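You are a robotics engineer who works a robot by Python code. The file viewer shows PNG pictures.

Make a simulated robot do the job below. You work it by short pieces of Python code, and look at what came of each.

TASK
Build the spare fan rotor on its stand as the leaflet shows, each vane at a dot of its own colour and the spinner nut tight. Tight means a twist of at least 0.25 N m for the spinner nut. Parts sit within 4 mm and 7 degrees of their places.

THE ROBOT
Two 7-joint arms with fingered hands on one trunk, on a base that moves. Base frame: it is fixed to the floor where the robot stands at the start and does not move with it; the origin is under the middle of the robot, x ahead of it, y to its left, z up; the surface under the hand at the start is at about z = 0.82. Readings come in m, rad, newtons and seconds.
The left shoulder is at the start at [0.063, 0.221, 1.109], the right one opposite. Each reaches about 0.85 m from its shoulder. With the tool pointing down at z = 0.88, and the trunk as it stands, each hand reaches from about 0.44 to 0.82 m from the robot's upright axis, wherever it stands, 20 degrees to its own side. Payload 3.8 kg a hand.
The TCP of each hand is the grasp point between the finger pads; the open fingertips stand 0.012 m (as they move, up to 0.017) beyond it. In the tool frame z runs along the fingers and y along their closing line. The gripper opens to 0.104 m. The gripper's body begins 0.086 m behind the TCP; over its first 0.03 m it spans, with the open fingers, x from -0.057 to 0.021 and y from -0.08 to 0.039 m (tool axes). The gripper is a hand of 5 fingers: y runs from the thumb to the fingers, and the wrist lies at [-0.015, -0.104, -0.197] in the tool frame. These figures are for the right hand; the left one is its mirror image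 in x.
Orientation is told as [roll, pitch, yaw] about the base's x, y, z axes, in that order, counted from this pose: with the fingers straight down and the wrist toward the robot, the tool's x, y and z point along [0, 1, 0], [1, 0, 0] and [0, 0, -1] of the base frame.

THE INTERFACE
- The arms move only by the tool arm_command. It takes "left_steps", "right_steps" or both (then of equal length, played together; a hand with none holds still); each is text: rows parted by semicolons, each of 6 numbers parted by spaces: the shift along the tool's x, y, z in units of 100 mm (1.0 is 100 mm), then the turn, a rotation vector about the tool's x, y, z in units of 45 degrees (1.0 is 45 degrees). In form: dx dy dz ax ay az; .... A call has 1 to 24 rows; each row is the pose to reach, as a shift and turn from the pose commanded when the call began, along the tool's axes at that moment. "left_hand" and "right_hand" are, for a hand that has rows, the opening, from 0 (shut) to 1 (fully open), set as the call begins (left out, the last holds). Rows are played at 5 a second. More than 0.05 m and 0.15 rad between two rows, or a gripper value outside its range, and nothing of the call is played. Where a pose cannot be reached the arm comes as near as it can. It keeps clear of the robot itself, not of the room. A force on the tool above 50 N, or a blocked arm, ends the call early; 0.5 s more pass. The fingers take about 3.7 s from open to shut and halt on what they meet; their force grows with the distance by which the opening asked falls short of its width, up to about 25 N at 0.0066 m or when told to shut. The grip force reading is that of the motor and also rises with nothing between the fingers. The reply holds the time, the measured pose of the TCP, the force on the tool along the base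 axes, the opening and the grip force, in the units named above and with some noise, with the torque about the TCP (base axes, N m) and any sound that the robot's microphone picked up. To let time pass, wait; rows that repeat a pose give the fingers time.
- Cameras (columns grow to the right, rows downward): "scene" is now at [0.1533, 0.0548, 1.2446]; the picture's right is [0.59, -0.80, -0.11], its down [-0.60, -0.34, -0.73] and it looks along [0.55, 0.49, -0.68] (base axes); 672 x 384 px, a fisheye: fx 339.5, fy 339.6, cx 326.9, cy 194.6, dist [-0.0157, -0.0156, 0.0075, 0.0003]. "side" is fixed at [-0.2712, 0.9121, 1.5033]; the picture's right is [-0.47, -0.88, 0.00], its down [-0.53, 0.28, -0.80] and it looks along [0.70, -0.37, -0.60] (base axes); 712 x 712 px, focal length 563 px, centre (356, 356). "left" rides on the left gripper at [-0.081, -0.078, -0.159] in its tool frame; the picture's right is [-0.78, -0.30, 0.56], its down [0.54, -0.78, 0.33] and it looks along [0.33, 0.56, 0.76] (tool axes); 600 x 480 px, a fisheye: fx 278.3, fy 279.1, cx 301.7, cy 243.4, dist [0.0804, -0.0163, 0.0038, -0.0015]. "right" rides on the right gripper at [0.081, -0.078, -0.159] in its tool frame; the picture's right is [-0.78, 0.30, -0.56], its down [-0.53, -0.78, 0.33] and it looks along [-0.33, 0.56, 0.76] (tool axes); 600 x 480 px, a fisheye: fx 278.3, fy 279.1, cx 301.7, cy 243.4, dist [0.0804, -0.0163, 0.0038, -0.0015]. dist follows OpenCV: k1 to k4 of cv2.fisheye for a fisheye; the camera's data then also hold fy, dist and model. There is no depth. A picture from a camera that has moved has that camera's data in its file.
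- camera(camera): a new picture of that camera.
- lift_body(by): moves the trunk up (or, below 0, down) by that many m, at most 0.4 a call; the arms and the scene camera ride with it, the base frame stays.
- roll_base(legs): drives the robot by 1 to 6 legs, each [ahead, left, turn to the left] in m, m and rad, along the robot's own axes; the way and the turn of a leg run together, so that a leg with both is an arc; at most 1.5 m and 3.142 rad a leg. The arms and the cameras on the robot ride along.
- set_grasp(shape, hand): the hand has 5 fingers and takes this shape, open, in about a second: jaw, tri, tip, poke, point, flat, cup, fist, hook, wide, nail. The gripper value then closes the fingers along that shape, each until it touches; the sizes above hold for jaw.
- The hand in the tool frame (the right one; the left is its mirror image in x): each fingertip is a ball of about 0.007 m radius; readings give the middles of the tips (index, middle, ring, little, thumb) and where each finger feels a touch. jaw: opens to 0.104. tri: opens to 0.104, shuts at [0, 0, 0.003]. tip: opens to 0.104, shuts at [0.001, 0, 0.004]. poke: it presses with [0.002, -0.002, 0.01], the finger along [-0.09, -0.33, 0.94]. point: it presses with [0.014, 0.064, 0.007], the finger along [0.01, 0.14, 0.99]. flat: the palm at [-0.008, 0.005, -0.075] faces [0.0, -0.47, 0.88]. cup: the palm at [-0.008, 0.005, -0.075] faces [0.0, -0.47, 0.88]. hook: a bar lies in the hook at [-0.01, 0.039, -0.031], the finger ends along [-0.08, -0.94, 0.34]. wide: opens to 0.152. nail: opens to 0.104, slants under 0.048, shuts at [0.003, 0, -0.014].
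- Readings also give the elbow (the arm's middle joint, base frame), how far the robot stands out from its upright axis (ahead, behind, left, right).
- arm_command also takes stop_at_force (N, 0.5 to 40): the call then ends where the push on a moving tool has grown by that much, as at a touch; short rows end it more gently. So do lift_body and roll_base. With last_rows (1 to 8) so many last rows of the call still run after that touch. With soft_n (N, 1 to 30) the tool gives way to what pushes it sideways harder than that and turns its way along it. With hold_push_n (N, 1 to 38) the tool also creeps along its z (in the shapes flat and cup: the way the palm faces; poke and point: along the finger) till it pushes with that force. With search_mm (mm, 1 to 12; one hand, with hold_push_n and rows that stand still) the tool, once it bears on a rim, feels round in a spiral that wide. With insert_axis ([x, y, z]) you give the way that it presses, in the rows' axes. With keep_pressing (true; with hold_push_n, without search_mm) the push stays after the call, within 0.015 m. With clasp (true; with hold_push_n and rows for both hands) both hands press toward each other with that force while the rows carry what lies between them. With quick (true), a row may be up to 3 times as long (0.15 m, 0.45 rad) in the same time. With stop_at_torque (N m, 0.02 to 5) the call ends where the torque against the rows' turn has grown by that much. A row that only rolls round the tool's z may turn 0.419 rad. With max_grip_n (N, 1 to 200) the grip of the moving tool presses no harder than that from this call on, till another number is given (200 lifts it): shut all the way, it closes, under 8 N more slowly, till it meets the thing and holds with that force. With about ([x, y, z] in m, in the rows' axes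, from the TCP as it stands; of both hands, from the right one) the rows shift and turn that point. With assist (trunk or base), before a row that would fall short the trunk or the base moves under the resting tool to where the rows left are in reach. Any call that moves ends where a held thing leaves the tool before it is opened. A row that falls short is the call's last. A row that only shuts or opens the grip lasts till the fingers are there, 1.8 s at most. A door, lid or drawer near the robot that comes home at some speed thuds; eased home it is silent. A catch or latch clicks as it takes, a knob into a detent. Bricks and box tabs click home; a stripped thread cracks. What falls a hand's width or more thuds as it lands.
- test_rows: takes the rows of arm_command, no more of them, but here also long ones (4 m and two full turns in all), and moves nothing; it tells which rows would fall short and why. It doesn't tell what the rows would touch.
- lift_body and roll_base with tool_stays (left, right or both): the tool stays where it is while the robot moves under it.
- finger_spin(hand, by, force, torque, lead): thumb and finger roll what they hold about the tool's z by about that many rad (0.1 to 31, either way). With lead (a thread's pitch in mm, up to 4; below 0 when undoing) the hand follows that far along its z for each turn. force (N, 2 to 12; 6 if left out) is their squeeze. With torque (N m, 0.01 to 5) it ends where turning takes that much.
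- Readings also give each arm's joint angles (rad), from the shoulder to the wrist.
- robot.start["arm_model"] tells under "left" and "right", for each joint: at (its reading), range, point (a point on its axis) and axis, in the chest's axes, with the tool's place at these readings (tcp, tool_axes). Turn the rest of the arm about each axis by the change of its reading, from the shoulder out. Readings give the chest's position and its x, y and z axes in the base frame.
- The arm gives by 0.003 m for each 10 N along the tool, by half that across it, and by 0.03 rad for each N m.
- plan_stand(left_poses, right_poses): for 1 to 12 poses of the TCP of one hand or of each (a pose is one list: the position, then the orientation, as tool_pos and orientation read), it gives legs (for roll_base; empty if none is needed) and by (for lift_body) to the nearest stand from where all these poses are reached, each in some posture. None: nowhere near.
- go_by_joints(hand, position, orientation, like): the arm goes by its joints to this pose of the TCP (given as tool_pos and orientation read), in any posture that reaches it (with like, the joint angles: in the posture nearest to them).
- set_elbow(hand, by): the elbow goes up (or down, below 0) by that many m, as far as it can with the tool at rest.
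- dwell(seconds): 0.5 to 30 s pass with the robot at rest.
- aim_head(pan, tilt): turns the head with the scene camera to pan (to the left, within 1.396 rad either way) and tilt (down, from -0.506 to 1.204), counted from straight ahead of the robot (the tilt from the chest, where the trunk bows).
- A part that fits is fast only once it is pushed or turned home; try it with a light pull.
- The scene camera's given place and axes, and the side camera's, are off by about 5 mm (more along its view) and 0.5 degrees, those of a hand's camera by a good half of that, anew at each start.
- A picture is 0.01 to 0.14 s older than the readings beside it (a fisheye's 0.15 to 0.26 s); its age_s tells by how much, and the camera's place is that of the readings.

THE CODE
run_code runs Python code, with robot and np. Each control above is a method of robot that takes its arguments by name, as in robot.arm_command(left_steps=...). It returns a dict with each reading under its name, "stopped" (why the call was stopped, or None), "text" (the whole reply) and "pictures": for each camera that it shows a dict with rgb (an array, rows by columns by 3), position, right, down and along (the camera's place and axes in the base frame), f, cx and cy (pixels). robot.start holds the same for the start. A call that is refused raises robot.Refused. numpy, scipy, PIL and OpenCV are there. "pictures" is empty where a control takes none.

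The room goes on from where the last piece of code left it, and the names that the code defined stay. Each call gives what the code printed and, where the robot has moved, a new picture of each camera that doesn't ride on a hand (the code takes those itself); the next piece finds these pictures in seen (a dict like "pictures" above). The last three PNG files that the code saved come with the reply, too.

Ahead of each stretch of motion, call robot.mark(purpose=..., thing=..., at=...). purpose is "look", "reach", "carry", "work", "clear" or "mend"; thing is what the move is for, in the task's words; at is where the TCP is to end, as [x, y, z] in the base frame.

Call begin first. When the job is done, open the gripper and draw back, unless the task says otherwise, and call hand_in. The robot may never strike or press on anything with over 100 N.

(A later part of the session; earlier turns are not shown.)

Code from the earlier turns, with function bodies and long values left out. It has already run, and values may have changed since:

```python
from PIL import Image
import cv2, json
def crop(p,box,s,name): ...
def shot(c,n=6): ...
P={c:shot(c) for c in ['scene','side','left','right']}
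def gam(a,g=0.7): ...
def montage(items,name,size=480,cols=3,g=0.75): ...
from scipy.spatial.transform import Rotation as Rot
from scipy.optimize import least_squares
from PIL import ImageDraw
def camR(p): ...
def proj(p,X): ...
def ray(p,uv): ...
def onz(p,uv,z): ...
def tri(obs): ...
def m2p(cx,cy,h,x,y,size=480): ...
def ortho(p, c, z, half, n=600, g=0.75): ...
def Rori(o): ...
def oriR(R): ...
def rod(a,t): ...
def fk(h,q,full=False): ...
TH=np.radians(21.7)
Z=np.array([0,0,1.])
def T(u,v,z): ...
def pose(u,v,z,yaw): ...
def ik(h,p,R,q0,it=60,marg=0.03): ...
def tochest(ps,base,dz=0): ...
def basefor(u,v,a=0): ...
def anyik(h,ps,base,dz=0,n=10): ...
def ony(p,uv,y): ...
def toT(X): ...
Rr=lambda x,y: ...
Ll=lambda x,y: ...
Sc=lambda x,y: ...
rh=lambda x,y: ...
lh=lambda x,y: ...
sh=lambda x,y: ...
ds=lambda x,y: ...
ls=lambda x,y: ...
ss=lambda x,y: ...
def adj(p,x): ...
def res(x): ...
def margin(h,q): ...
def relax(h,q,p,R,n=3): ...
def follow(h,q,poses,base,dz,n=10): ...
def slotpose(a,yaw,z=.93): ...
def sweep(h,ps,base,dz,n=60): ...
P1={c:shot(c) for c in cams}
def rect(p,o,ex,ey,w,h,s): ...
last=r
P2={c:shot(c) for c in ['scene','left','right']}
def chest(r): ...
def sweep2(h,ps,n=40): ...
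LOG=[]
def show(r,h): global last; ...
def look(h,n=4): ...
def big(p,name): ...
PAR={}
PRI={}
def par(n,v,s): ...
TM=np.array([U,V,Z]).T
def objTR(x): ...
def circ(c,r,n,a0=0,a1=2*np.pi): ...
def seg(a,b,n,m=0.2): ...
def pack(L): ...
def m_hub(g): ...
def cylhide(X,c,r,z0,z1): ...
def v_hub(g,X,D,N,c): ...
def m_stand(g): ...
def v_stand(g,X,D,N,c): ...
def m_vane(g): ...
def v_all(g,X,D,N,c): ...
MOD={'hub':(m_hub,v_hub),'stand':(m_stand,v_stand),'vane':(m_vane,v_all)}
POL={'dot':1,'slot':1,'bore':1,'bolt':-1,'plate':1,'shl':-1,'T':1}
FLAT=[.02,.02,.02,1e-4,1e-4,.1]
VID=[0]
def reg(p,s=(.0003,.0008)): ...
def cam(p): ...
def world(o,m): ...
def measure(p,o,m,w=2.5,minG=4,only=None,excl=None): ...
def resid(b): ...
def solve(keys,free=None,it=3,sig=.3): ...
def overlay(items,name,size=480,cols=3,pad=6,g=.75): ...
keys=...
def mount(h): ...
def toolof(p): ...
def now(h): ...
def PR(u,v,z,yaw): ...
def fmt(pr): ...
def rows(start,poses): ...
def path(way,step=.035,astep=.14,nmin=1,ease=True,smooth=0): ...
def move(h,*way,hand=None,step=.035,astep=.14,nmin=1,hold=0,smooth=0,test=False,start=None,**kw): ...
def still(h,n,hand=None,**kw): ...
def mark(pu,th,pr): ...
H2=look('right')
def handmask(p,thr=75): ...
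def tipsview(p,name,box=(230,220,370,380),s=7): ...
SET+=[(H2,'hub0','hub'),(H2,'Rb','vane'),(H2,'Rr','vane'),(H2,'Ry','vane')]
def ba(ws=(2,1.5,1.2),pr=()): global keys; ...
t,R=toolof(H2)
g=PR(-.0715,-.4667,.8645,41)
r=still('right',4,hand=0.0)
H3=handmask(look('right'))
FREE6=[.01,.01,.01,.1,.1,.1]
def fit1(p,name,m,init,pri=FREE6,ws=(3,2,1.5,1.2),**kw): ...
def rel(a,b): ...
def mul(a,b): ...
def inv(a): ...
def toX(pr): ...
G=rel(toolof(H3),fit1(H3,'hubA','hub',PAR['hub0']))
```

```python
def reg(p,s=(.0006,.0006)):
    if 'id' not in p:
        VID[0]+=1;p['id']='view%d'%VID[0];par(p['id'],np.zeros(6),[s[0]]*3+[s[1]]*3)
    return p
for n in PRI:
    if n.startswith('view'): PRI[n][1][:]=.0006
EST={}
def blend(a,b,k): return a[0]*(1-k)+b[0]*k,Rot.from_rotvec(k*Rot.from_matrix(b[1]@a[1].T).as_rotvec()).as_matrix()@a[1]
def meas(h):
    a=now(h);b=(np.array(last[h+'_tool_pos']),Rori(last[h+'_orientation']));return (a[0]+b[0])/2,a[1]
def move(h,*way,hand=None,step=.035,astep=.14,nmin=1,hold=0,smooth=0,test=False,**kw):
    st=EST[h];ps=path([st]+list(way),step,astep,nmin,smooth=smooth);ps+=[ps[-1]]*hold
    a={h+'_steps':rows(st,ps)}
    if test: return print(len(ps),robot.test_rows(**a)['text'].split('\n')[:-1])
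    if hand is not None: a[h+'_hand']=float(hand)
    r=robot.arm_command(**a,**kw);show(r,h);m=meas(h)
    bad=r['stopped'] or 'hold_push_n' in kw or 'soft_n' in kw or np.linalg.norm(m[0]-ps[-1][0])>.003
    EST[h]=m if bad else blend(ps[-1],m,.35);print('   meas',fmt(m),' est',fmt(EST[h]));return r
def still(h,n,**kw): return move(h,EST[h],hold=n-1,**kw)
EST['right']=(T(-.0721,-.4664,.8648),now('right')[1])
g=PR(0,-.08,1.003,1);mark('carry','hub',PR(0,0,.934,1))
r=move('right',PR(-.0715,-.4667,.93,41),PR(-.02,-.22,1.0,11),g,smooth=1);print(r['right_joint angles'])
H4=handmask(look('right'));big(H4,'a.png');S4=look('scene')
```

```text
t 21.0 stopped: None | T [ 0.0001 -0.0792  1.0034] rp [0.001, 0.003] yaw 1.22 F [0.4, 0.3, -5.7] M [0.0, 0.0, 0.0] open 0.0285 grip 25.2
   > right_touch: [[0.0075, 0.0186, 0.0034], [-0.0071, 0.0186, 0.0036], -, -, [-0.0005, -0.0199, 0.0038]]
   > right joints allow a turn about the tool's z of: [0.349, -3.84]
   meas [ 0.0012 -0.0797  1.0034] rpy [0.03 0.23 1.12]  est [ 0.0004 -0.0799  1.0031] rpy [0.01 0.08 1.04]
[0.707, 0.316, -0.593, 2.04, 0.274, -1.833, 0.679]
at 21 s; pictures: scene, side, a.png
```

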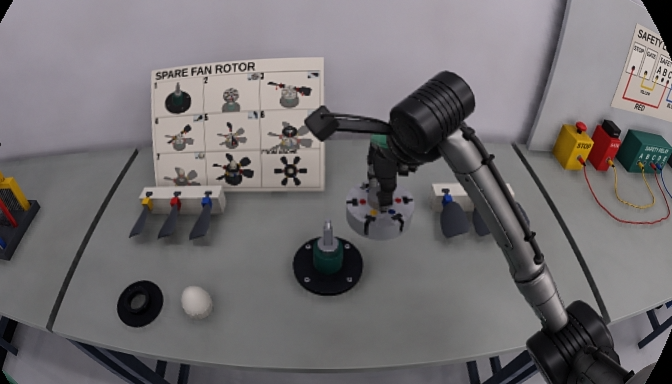

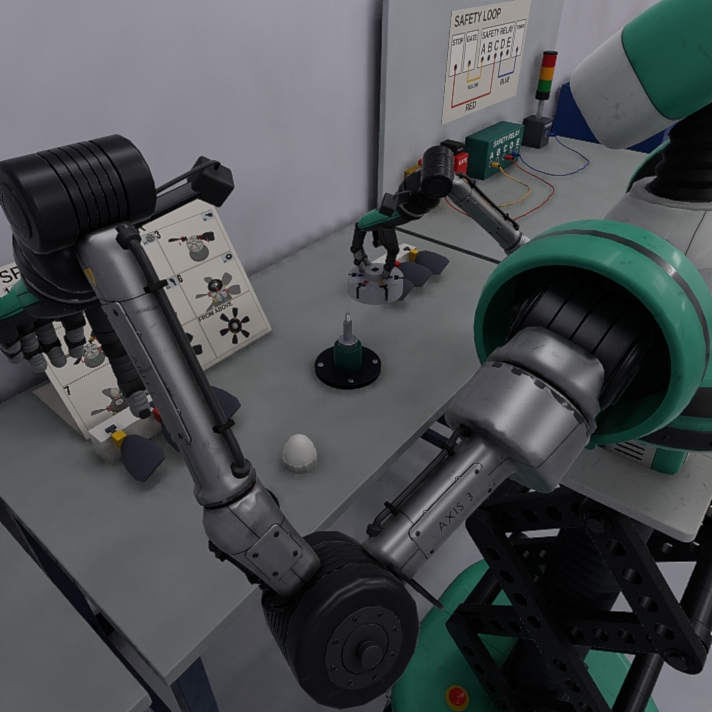

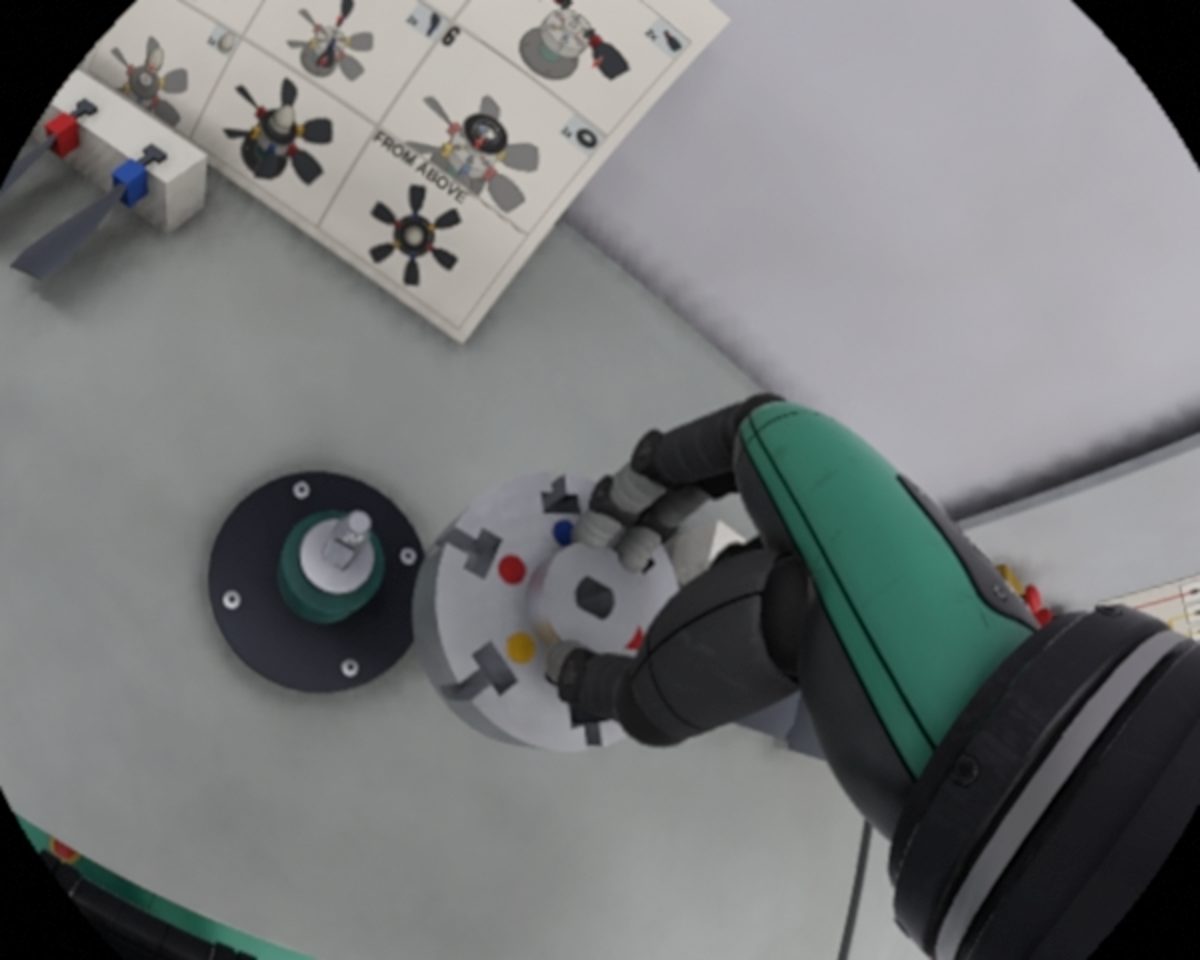

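```python
fit1(H4,'hubB','hub',toX(mul(toolof(H4),G)))
H4n={k:v for k,v in H4.items() if k!='mask'}
reg(S4)
SET+=[(H4,'hubB','hub'),(H4n,'stand','stand'),(H4n,'Lb','vane'),(H4n,'Lr','vane'),(S4,'stand','stand')]+[(S4,n,'vane') for n in ['Lb','Lr','Ly','Rb']]
ba(pr=['stand','hubB','cam_right','g_stand',H4['id']])
t=toolof(H4);print(rel(t,objTR(PAR['hubB']))[0])
print('hub-stand',PAR['hubB'][:3]-PAR['stand'][:3],np.degrees(PAR['hubB'][3:]),np.degrees(PAR['stand'][5]))
overlay([(H4,'hubB','hub'),(H4n,'stand','stand'),(S4,'hubB','hub')],'b.png',size=520)
def wire(p,curves,c,h,size=700,g=.8):
    c=np.round(proj(cam(p),c)).astype(int)
    im=Image.fromarray(gam(p['rgb'],g)).crop((c[0]-h,c[1]-h,c[0]+h,c[1]+h)).resize((size,size),Image.BICUBIC);dr=ImageDraw.Draw(im)
    for X in curves:
        for x,y in (proj(cam(p),X)+.5-c+h)*size/2/h: dr.ellipse((x-1,y-1,x+1,y+1),fill=(0,255,0))
    return np.array(im)
ts,Rs=objTR(PAR['stand']);cv=[]
for z in [0,.04]:
    X=circ([0,0,z],.007,40)[0];X[:,0]=np.clip(X[:,0],-.005,.005);cv.append(ts+X@Rs.T)
Image.fromarray(np.hstack([wire(H4n,cv,ts+.02*Z,22),wire(H4n,[],ts+.02*Z,22)])).save('a.png')
```

```text
hubB [ 0.0018 -0.0808  0.9898] [ 0.31  0.91 92.03] sd [0.12 0.11 0.25] [0.22 0.23 0.11]
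stand [-0.0002 -0.0009  0.8905  0.     -0.      0.0197] [0.0006 0.0006 0.0014 0.0001 0.0001 0.0015]
hubB [ 0.0011 -0.0806  0.99    0.0048  0.0157  1.6048] [0.0006 0.0006 0.0015 0.004  0.0042 0.0022]
cam_right [-0.0012 -0.0034  0.0002 -0.0013  0.0047 -0.0036] [0.0009 0.0007 0.0012 0.0008 0.0007 0.0008]
g_stand [ 0.0376  0.0049 -0.0559  0.0646 -0.0579  0.018   0.0585  0.0043] [0.0001 0.     0.0002 0.0001 0.0003 0.0001 0.0002 0.0001]
view14 [-0.0001 -0.0001 -0.0001 -0.0002  0.0003  0.0005] [0.0003 0.0003 0.0003 0.0005 0.0005 0.0005]
[-0.0004 -0.0009  0.0134]
hub-stand [ 0.0014 -0.0797  0.0996] [ 0.2737  0.8977 91.9492] 1.131100795456591
at 21 s; pictures: b.png, a.png
```

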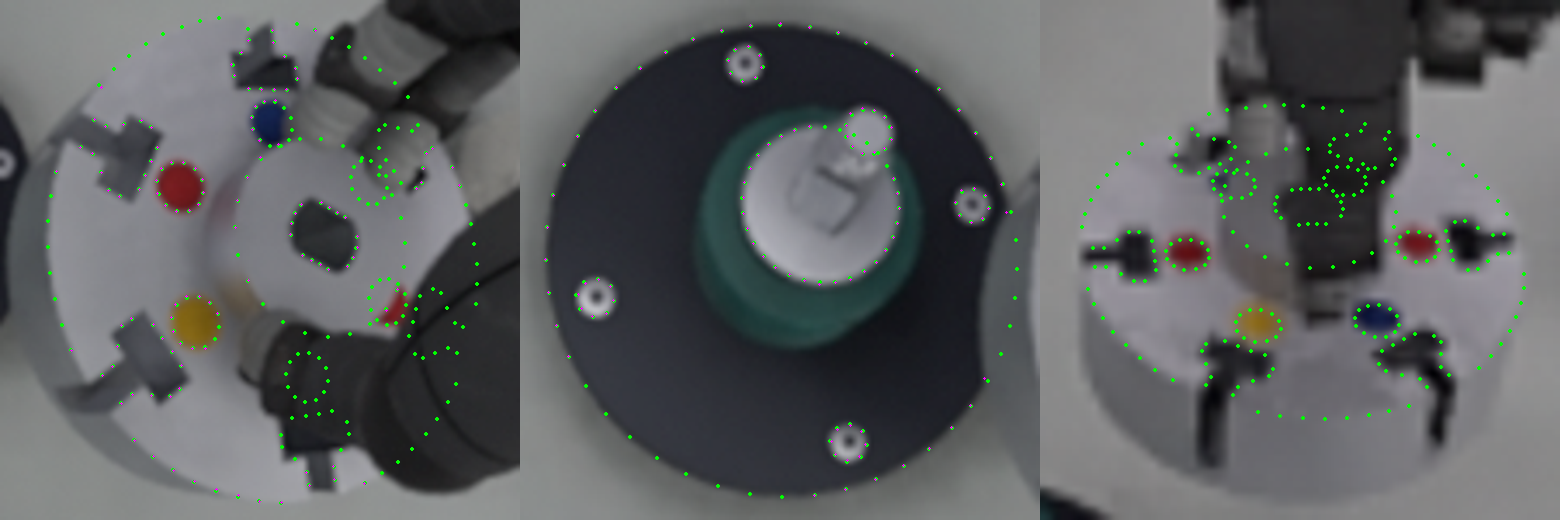

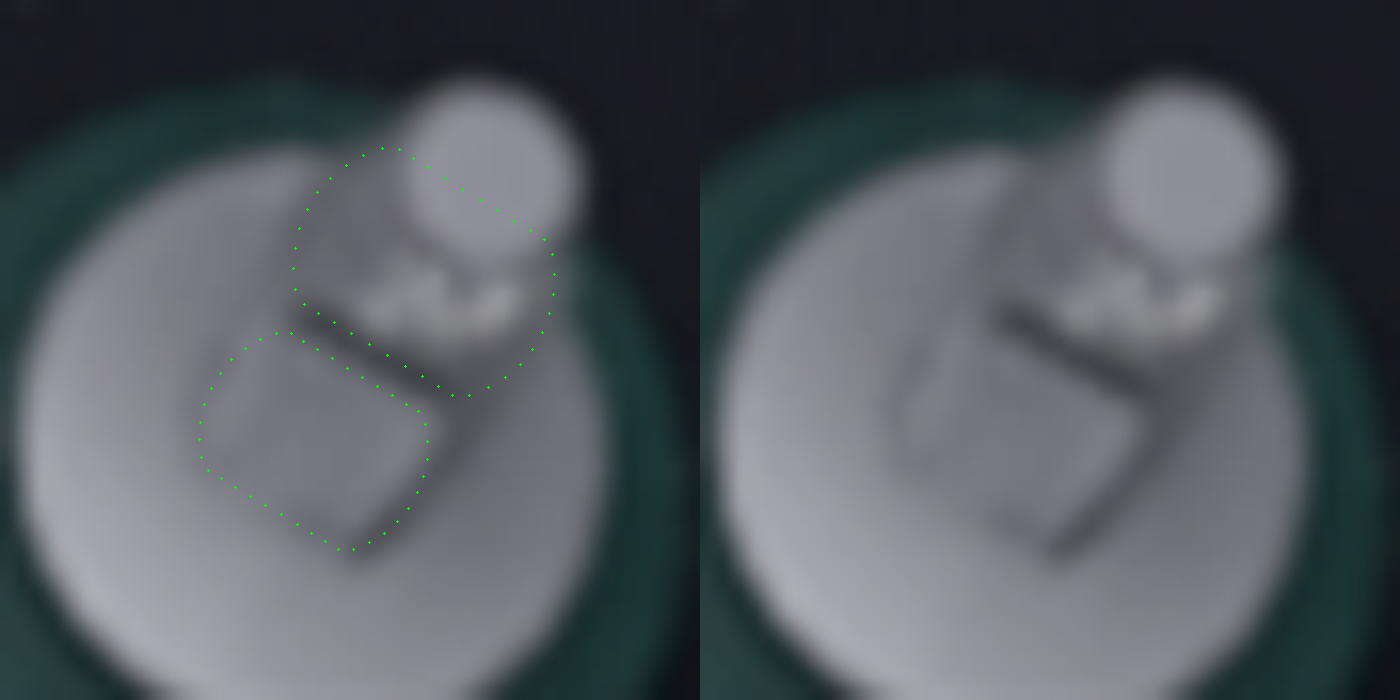

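```python
GH=rel(EST['right'],objTR(PAR['hubB']))
su,sv,sz,_,_,sy=PAR['stand']
def hubat(z): return mul(objTR(np.array([su,sv,z,0,0,sy+np.pi/2])),inv(GH))
mark('carry','hub',hubat(.9205))
r=move('right',hubat(.986),step=.025)
r=move('right',hubat(.9185),step=.005,stop_at_force=4)
H5=handmask(look('right'));big(H5,'a.png')
fit1(H5,'hubC','hub',toX(mul(EST['right'],GH)))
```

```text
t 22.6 stopped: None | T [0.0004 0.     0.9987] rp [0.016, -0.003] yaw -0.04 F [-0.3, -0.6, -6.2] M [-0.01, 0.01, 0.02] open 0.0284 grip 24.9
   > right_touch: [[0.0067, 0.0197, 0.0044], [-0.007, 0.0188, 0.0041], -, -, [-0.0004, -0.0195, 0.0029]]
   > right joints allow a turn about the tool's z of: [0.349, -3.665]
   meas [0.001  0.0002 0.9993] rpy [ 0.87 -0.2  -0.01]  est [-0.0003 -0.0002  0.9992] rpy [ 0.9  -0.19  0.14]
t 26.3 stopped: stopped in row 15 (right hand): the force on the tool changed by as much as was asked; the commanded pose now lies on the row's line, as far along as the tool got | T [-0.0006 -0.0003  0.9359] rp [0.017, -0.003] yaw 0.07 F [0.6, -0.5, -6.4] M [-0.03, -0.04, -0.03] open 0.0281 grip 25.4
   > right_touch: [[0.007, 0.0192, 0.0044], [-0.0081, 0.0183, 0.0039], -, -, [-0.0001, -0.0199, 0.0034]]
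   > right joints allow a turn about the tool's z of: [0.698, -3.665]
   > stopped in row 15 (right hand): the force on the tool changed by as much as was asked; the commanded pose now lies on the row's line, as far along as the tool got
   meas [-0.0001  0.0001  0.936 ] rpy [ 0.86 -0.26  0.02]  est [-0.0001  0.0001  0.936 ] rpy [ 0.86 -0.26  0.02]
hubC [-0.0003  0.0002  0.9225] [-0.13 -0.21 88.83] sd [0.13 0.12 0.27] [0.27 0.27 0.13]
at 26 s; pictures: scene, side, a.png
```

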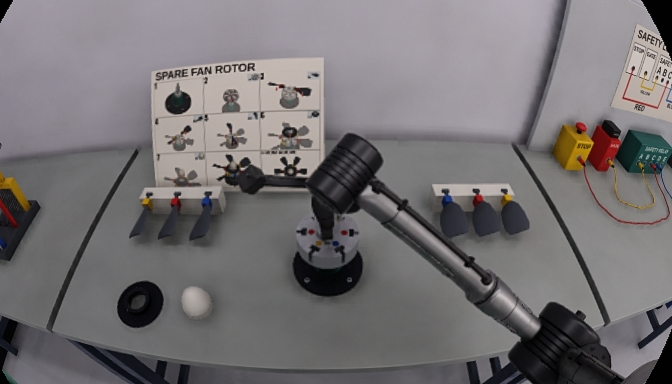

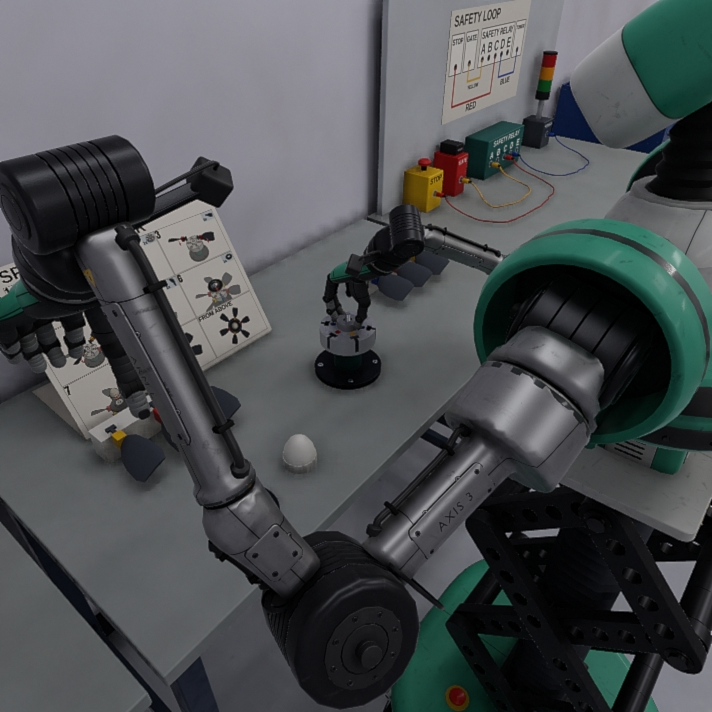

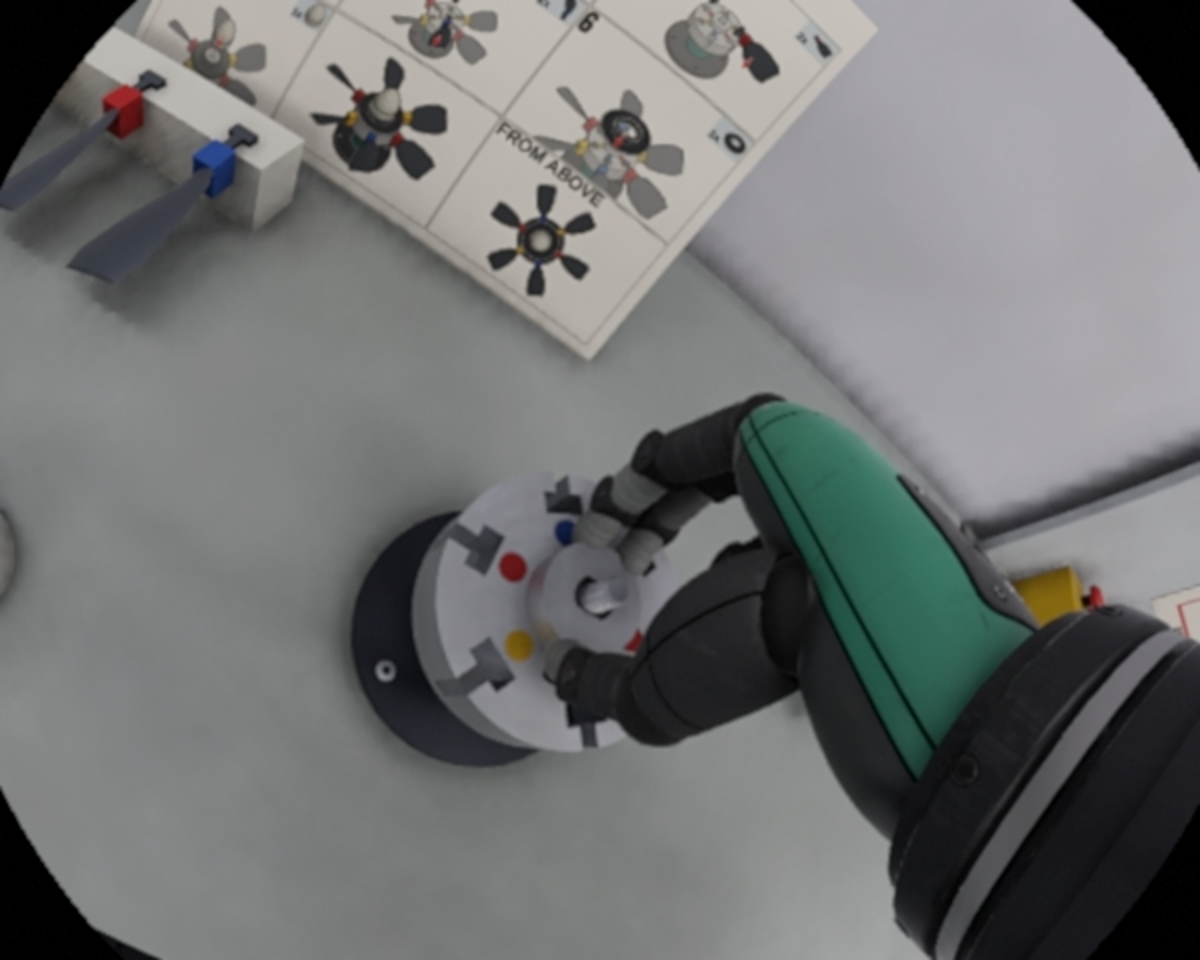

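```python
def dz(h,d): return EST[h][0]+d*Z,EST[h][1]
r=move('right',dz('right',-.002),hold=1)
if r['right_force'][2]>-3:
    mark('clear','hub',dz('right',.04))
    r=still('right',1,hand=.56)
    r=move('right',dz('right',.04),hand=.9,step=.02)
    r=robot.set_grasp(shape='tip',hand='right');show(r,'right');print(r['right_fingertips'],r['right_joint angles'])
    H6=handmask(look('right'));big(H6,'a.png');S6=look('scene')
    move('right',PR(.1326,-.328,.93,-88.8),PR(.1326,-.328,.865,-88.8),test=True)
```

```text
t 26.8 stopped: None | T [-0.0006 -0.0002  0.9356] rp [0.017, -0.005] yaw 0.07 F [2.4, 1.0, -2.5] M [0.02, -0.03, 0.03] open 0.0281 grip 25.2
   > right_touch: [[0.007, 0.0192, 0.0037], [-0.0083, 0.019, 0.0036], -, -, [-0.0003, -0.0196, 0.0027]]
   > right joints allow a turn about the tool's z of: [0.698, -3.665]
   meas [-0.0002  0.0002  0.9357] rpy [ 0.91 -0.34  0.02]  est [-0.0001  0.0001  0.9346] rpy [ 0.88 -0.29  0.02]
t 28.5 stopped: None | T [-0.0018  0.0003  0.9339] rp [0.017, -0.003] yaw 0.07 F [0.3, 0.0, 0.5] M [0.01, -0.03, 0.01] open 0.0589 grip 0.1
   > left_mean force: [0.09, 0.14, 0.08]
   > right_mean force: [0.75, 0.08, 0.01]
   > right joints allow a turn about the tool's z of: [0.698, -3.665]
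   meas [-0.0013  0.0006  0.934 ] rpy [ 0.96 -0.23  0.04]  est [-0.0005  0.0003  0.9344] rpy [ 0.9  -0.27  0.03]
t 30.1 stopped: None | T [ 0.0007 -0.0006  0.9734] rp [0.017, -0.003] yaw 0.07 F [0.6, 1.6, 0.3] M [0.01, 0.04, 0.0] open 0.0944 grip 0.1
   > right joints allow a turn about the tool's z of: [0.524, -3.84]
   meas [ 0.0005 -0.0001  0.9734] rpy [ 0.98 -0.15  0.01]  est [-0.0002  0.0001  0.9741] rpy [ 0.93 -0.23  0.02]
t 31.0 stopped: None | T [-0.0005 -0.0002  0.9737] rp [0.017, -0.003] yaw 0.07 F [0.1, 0.2, 0.2] M [0.02, -0.03, -0.05] open 0.1024 grip 0.1
[[-0.0005, 0.0576, 0.0027], [-0.0089, -0.0043, -0.0458], [-0.0249, -0.0068, -0.0556], [-0.0371, -0.008, -0.0619], [0.0003, -0.058, 0.0024]] [0.785, 0.229, -0.833, 1.909, 0.215, -1.766, 0.89]
14 ['every row is in reach']
at 31 s; pictures: scene, side, a.png
```

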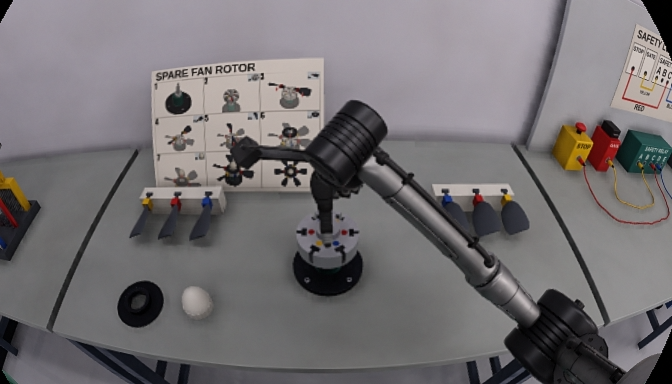

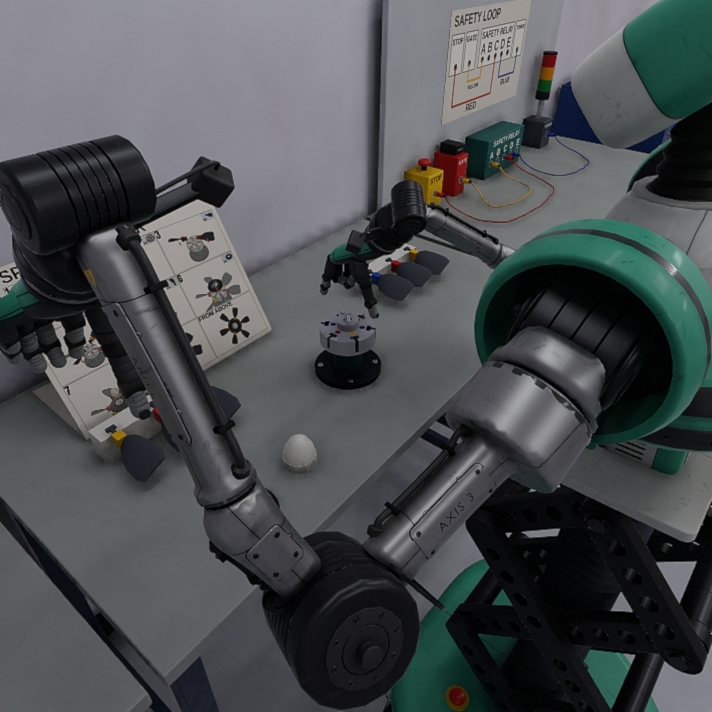

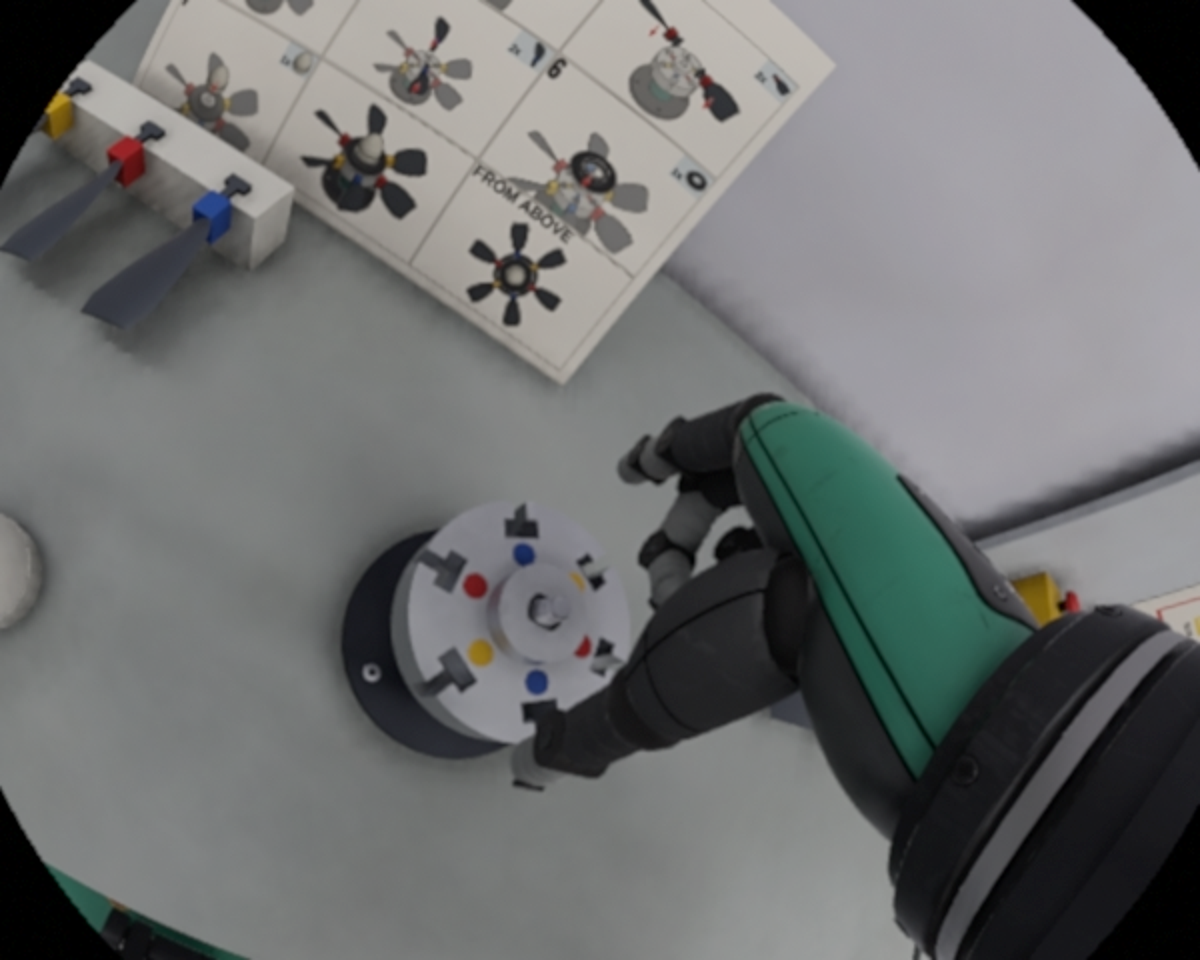

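```python
def nomask(p): reg(p);return {k:v for k,v in p.items() if k!='mask'}
fit1(H6,'hub1','hub',PAR['hubC']);reg(S6)
SET+=[(H6,'hub1','hub'),(nomask(H6),'Lb','vane'),(nomask(H6),'Lr','vane')]
ba(ws=(1.5,1.2),pr=['hub1','stand','Rr'])
x=PAR['Rr'];g=PR(x[0],x[1],.897,-88.8);mark('reach','red vane',PR(x[0],x[1],.868,-88.8))
r=move('right',PR(.09,-.22,.95,-60),g,hand=.33,smooth=2);print(r['right_fingertips'],r['right_joint angles'])
V1=handmask(look('right'));big(V1,'a.png')
overlay([(V1,n,'vane') for n in ['Rb','Rr','Ry']],'b.png',pad=20)
```

```text
hub1 [-0.0003  0.0007  0.9218] [ 0.07 -0.06 89.67] sd [0.13 0.12 0.32] [0.25 0.21 0.1 ]
hub1 [ 0.0001 -0.0007  0.9213  0.0013 -0.0012  1.5651] [0.0007 0.0007 0.0015 0.0044 0.0037 0.002 ]
stand [-0.0002 -0.0006  0.8905  0.     -0.      0.02  ] [0.0006 0.0006 0.0014 0.0001 0.0001 0.0015]
Rr [ 0.133  -0.3282  0.8747 -0.     -0.      0.0301] [0.0006 0.0006 0.0015 0.0001 0.0001 0.008 ]
t 34.1 stopped: None | T [ 0.1328 -0.3285  0.8965] rp [0.0, 0.005] yaw -88.45 F [0.1, 0.2, 0.6] M [-0.03, 0.01, 0.06] open 0.0325 grip 0.1
   > right joints allow a turn about the tool's z of: [0.349, -2.793]
   meas [ 0.1339 -0.3291  0.8959] rpy [ -0.12   0.3  -88.45]  est [ 0.1333 -0.3285  0.8966] rpy [ -0.04   0.1  -88.68]
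[[0.0004, 0.0246, 0.0034], [-0.0092, -0.0048, -0.0473], [-0.0249, -0.0068, -0.0556], [-0.0358, -0.0083, -0.0622], [0.0004, -0.0251, 0.0031]] [1.021, 0.236, -0.48, 0.885, -0.122, -1.794, 1.623]
at 34 s; pictures: scene, side, a.png, b.png
```

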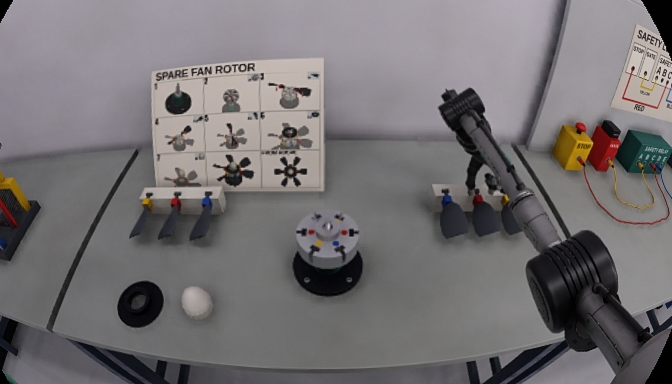

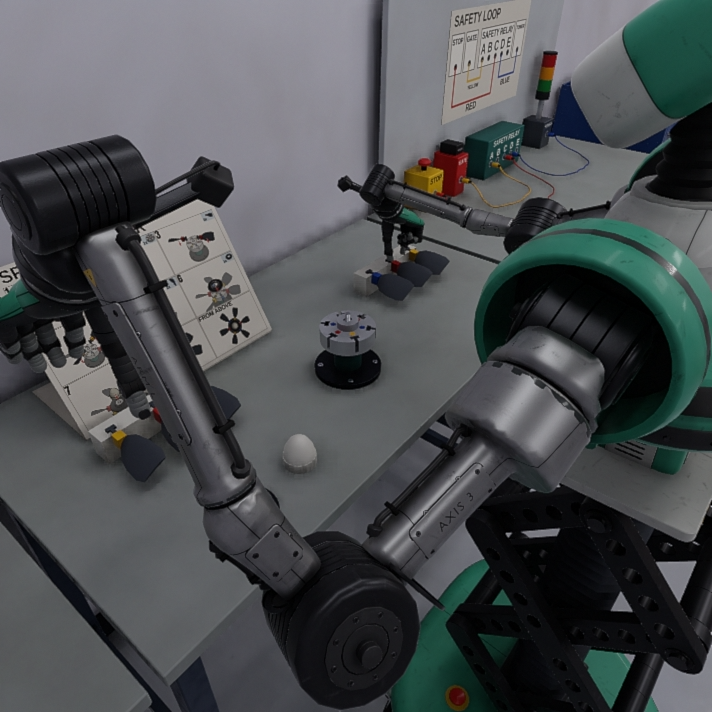

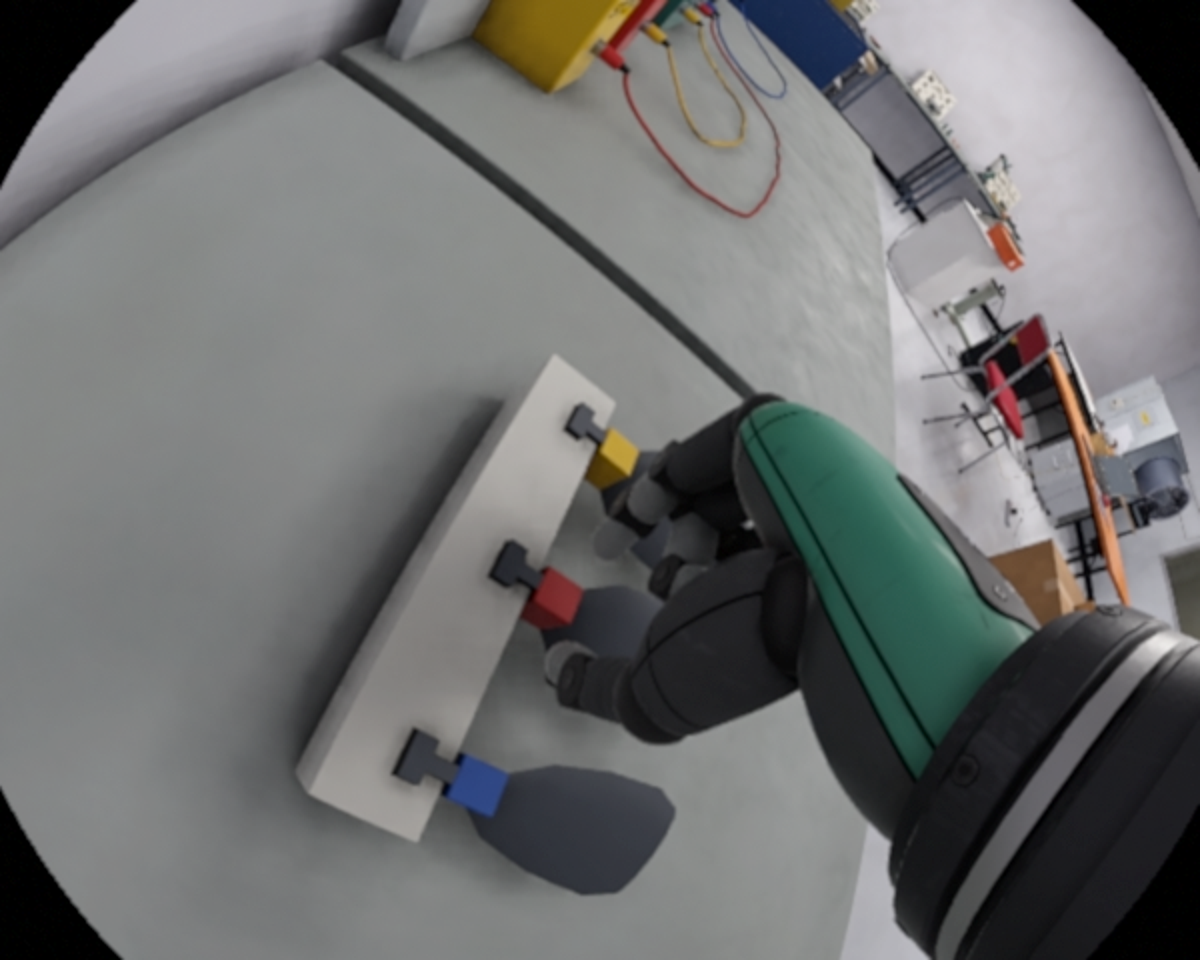

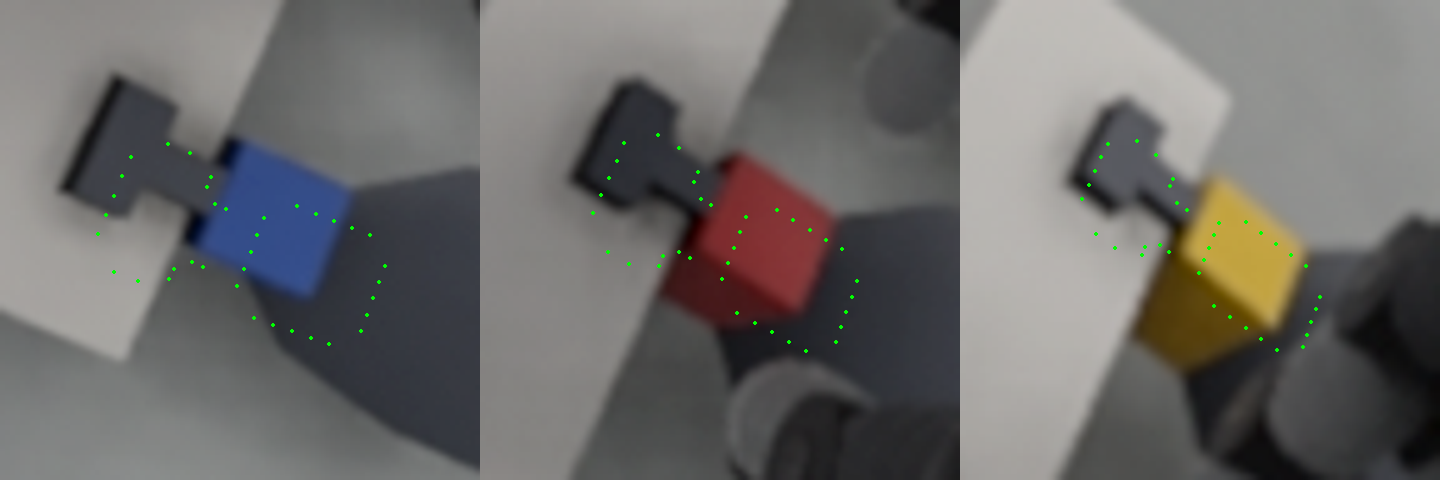

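```python
for p in LOG:
    if p['cam']=='right':
        Rt=Rori(p['ori']);print(round(np.degrees(p['ori'][2])),Rt.T@(p['position']-p['tool']),Rt.T@p['along'],p['age_s'])
V1b=handmask(look('right'));print(np.abs(V1b['rgb'].astype(int)-V1['rgb']).mean(),V1b['position'],V1['position'])
tipsview(V1b,'a.png')
S7=look('scene');D7=look('side')
t,R=EST['right'];tp=t+V1['tips']@R.T
Image.fromarray(np.hstack([wire(p,[tp[[0,4]]]+[world(n,'vane')[0] for n in ['Rb','Rr','Ry']],t,45) for p in [S7,D7]])).save('b.png')
```

```text
22 [ 0.0791 -0.0789 -0.1601] [-0.3339  0.5563  0.761 ] 0.253
22 [ 0.0779 -0.0775 -0.1599] [-0.3329  0.556   0.7616] 0.231
0 [ 0.0782 -0.0784 -0.1599] [-0.3345  0.5542  0.7621] 0.227
63 [ 0.0799 -0.0798 -0.1588] [-0.3348  0.5565  0.7604] 0.229
63 [ 0.0799 -0.0798 -0.1588] [-0.3348  0.5565  0.7604] 0.229
63 [ 0.0799 -0.0798 -0.1588] [-0.3348  0.5565  0.7604] 0.229
63 [ 0.0787 -0.0792 -0.1599] [-0.3329  0.556   0.7616] 0.231
63 [ 0.0787 -0.0792 -0.1599] [-0.3329  0.556   0.7616] 0.231
63 [ 0.0787 -0.0792 -0.1599] [-0.3329  0.556   0.7616] 0.231
63 [ 0.0791 -0.0791 -0.16  ] [-0.3334  0.5551  0.762 ] 0.228
63 [ 0.0809 -0.0792 -0.1586] [-0.3323  0.556   0.7618] 0.247
63 [ 0.0809 -0.0792 -0.1586] [-0.3323  0.556   0.7618] 0.247
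63 [ 0.0809 -0.0792 -0.1586] [-0.3323  0.556   0.7618] 0.247
63 [ 0.0809 -0.0792 -0.1586] [-0.3323  0.556   0.7618] 0.247
23 [ 0.0786 -0.0766 -0.1594] [-0.3349  0.5545  0.7618] 0.253
23 [ 0.0786 -0.0766 -0.1594] [-0.3349  0.5545  0.7618] 0.253
22 [ 0.0798 -0.0778 -0.1606] [-0.3339  0.5563  0.7609] 0.221
22 [ 0.0807 -0.0779 -0.1593] [-0.3358  0.5568  0.7598] 0.247
22 [ 0.0807 -0.0779 -0.1593] [-0.3358  0.5568  0.7598] 0.247
22 [ 0.0806 -0.0778 -0.1593] [-0.3353  0.5564  0.7603] 0.224
22 [ 0.0803 -0.0777 -0.1596] [-0.3344  0.5565  0.7606] 0.225
22 [ 0.0807 -0.0788 -0.1595] [-0.3344  0.5552  0.7615] 0.227
22 [ 0.0806 -0.0791 -0.1588] [-0.3333  0.556   0.7615] 0.227
-67 [ 0.0825 -0.0772 -0.158 ] [-0.3355  0.5557  0.7606] 0.246
-67 [ 0.0825 -0.0772 -0.158 ] [-0.3355  0.5557  0.7606] 0.246
0.7826273148148148 [0.7754 0.3707 1.0549] [0.7754 0.3707 1.0549]
at 34 s; pictures: a.png, b.png
```

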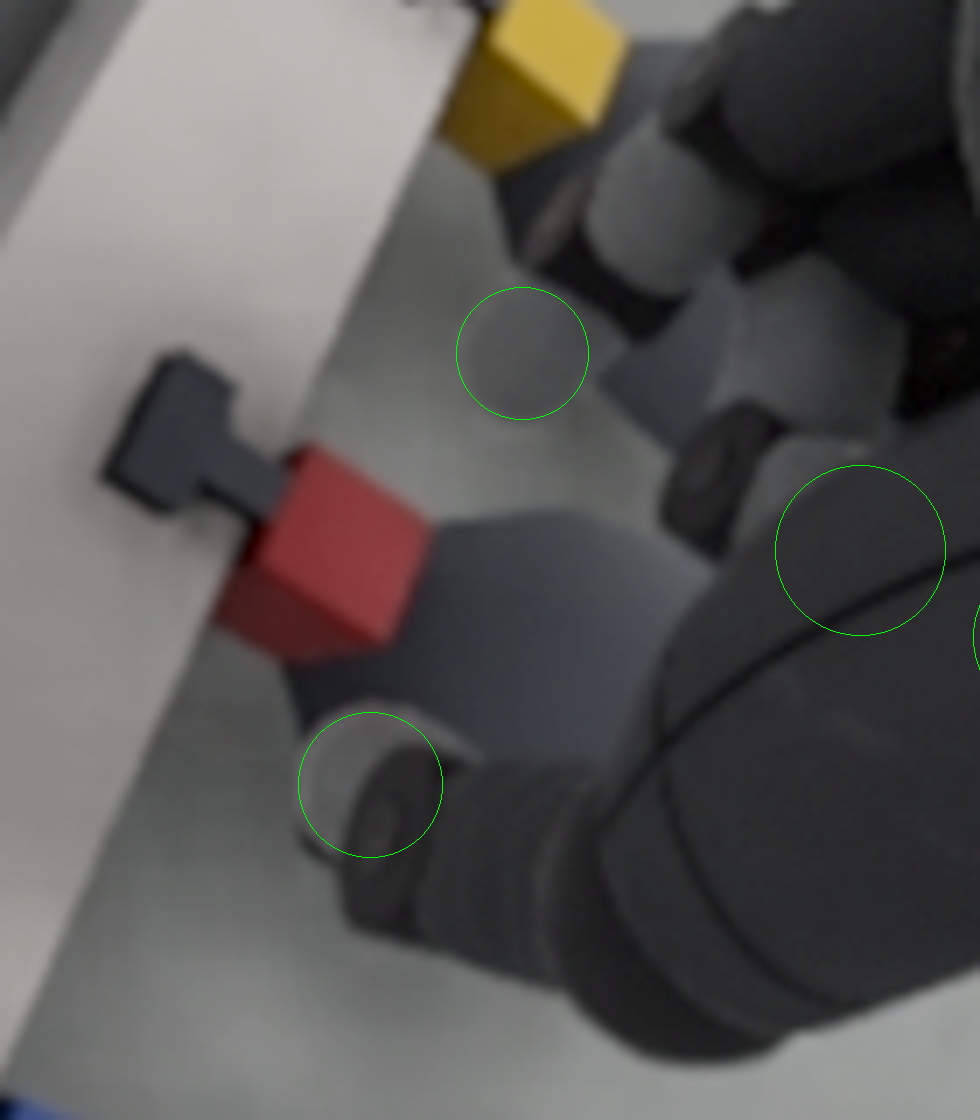

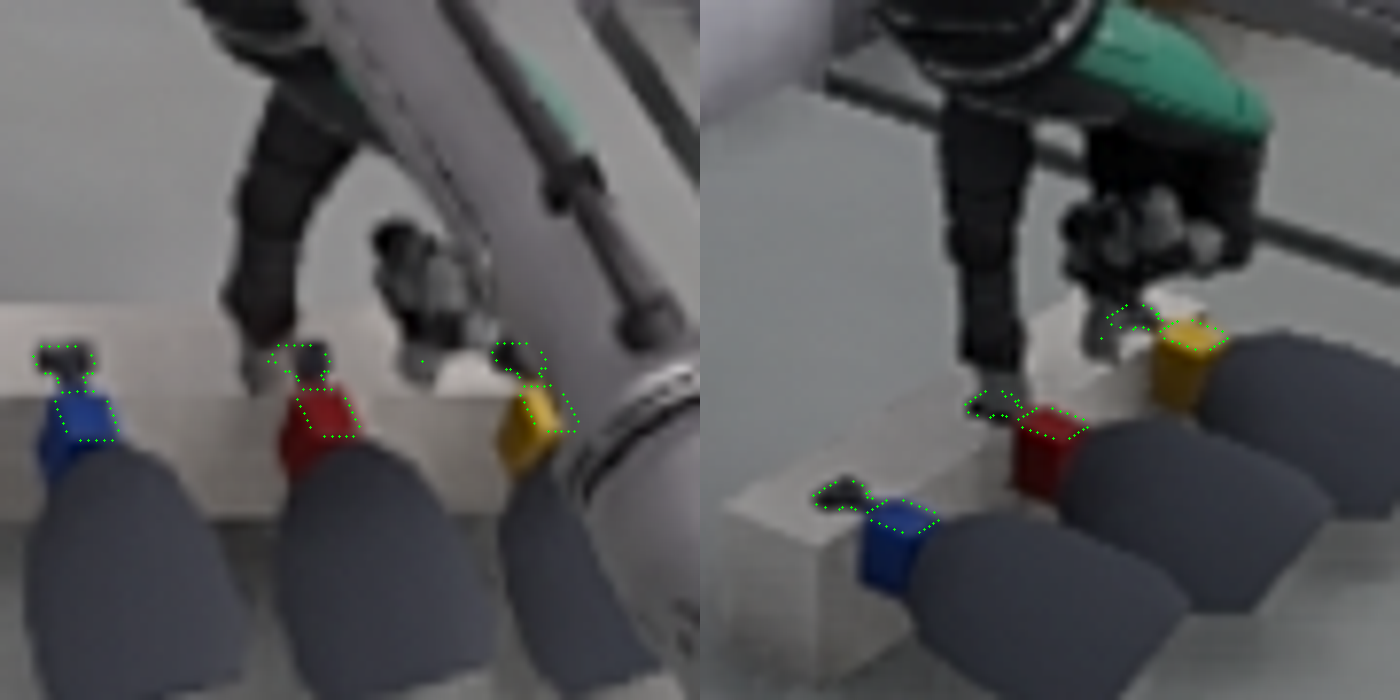

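```python
def m_rack(g):
    a,b=g
    return pack([('rack',seg([a,-b,0],[a,b,0],24,.03)),('rack',seg([a,b,0],[-a,b,0],8,.12)),('rack',seg([-a,.06,0],[-a,.015,0],8,.05)),('rack',seg([-a,-.015,0],[-a,-.06,0],8,.05)),('rack',seg([-a,-b,0],[a,-b,0],8,.12))])
MOD['rack']=(m_rack,v_all);POL['rack']=-1;par('g_rack',[.019,.1],.002)
par('rackR',[.162,-.3275,.872,0,0,.02],FLAT);par('rackL',[.149,.332,.872,0,0,.02],FLAT)
for p in [P['right'],P['left'],P['scene'],P1['scene'],P2['scene'],H2]: SET.append((p,'rackR','rack'))
for p in [P1['right'],P2['right'],P1['left'],P['side'],nomask(H6)]: SET.append((p,'rackL','rack'))
ba(pr=['rackR','rackL','g_rack','Rr','cam_right'])
V1n=nomask(V1);vid=V1['id'];PRI[vid][1][:]=[.01]*3+[.02]*3
ap=adj(V1,PAR['cam_right']);tr,Rr_=objTR(PAR['rackR']);a,b=PAR['g_rack']
Xc=tr+np.array([[a,-b,0],[-a,-b,0],[-a,b,0],[a,b,0]])@Rr_.T;uvc=np.array([[555,353],[616,402],[417,841],[309,793]])/2-.5
PAR[vid][:]=least_squares(lambda x:np.r_[(proj(adj(ap,x),Xc)-uvc).ravel(),x/PRI[vid][1]],np.zeros(6)).x;print(PAR[vid])
for w in (2,1.5,1.2): sd=solve([measure(V1n,'rackR','rack',w=w)],free=[vid])
print(PAR[vid],sd[vid]);print('shift in table frame',TM.T@camR(V1)@PAR[vid][:3],np.degrees(TM.T@camR(V1)@PAR[vid][3:]))
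overlay([(V1n,'rackR','rack'),(H2,'rackR','rack'),(P['right'],'rackR','rack')]+[(V1n,n,'vane') for n in ['Rb','Rr','Ry']],'b.png')
C,c=chest(last);p_,R_=fk('right',last['right_joint angles']);print(fmt((C@p_+c,C@R_)),c,last['robot x, y, heading'])
```

```text
rackR [ 0.1626 -0.3278  0.872  -0.     -0.      0.0224] [0.0006 0.0006 0.0015 0.0001 0.0001 0.002 ]
rackL [ 0.15    0.3326  0.8708 -0.      0.      0.0212] [0.0008 0.0007 0.0015 0.0001 0.0001 0.0014]
g_rack [0.0193 0.1002] [0.0001 0.0001]
Rr [ 0.1331 -0.3282  0.8747 -0.     -0.      0.0306] [0.0006 0.0006 0.0014 0.0001 0.0001 0.008 ]
cam_right [-0.0008 -0.0037  0.0005 -0.0015  0.0042 -0.0035] [0.0009 0.0007 0.0012 0.0007 0.0007 0.0007]
[ 0.0045  0.0046 -0.004  -0.002  -0.0089 -0.0268]
[ 0.0039  0.0027 -0.0039 -0.0076 -0.0062 -0.0329] [0.0026 0.0013 0.0003 0.005  0.0113 0.0056]
shift in table frame [-0.0032  0.0029  0.0042] [1.1353 0.9258 1.3089]
[ 0.1344 -0.3277  0.8962] rpy [  0.12   0.34 -88.54] [0.0241 0.3415 1.2194] [0.0335, 0.3441, 0.379]
at 34 s; pictures: b.png
```

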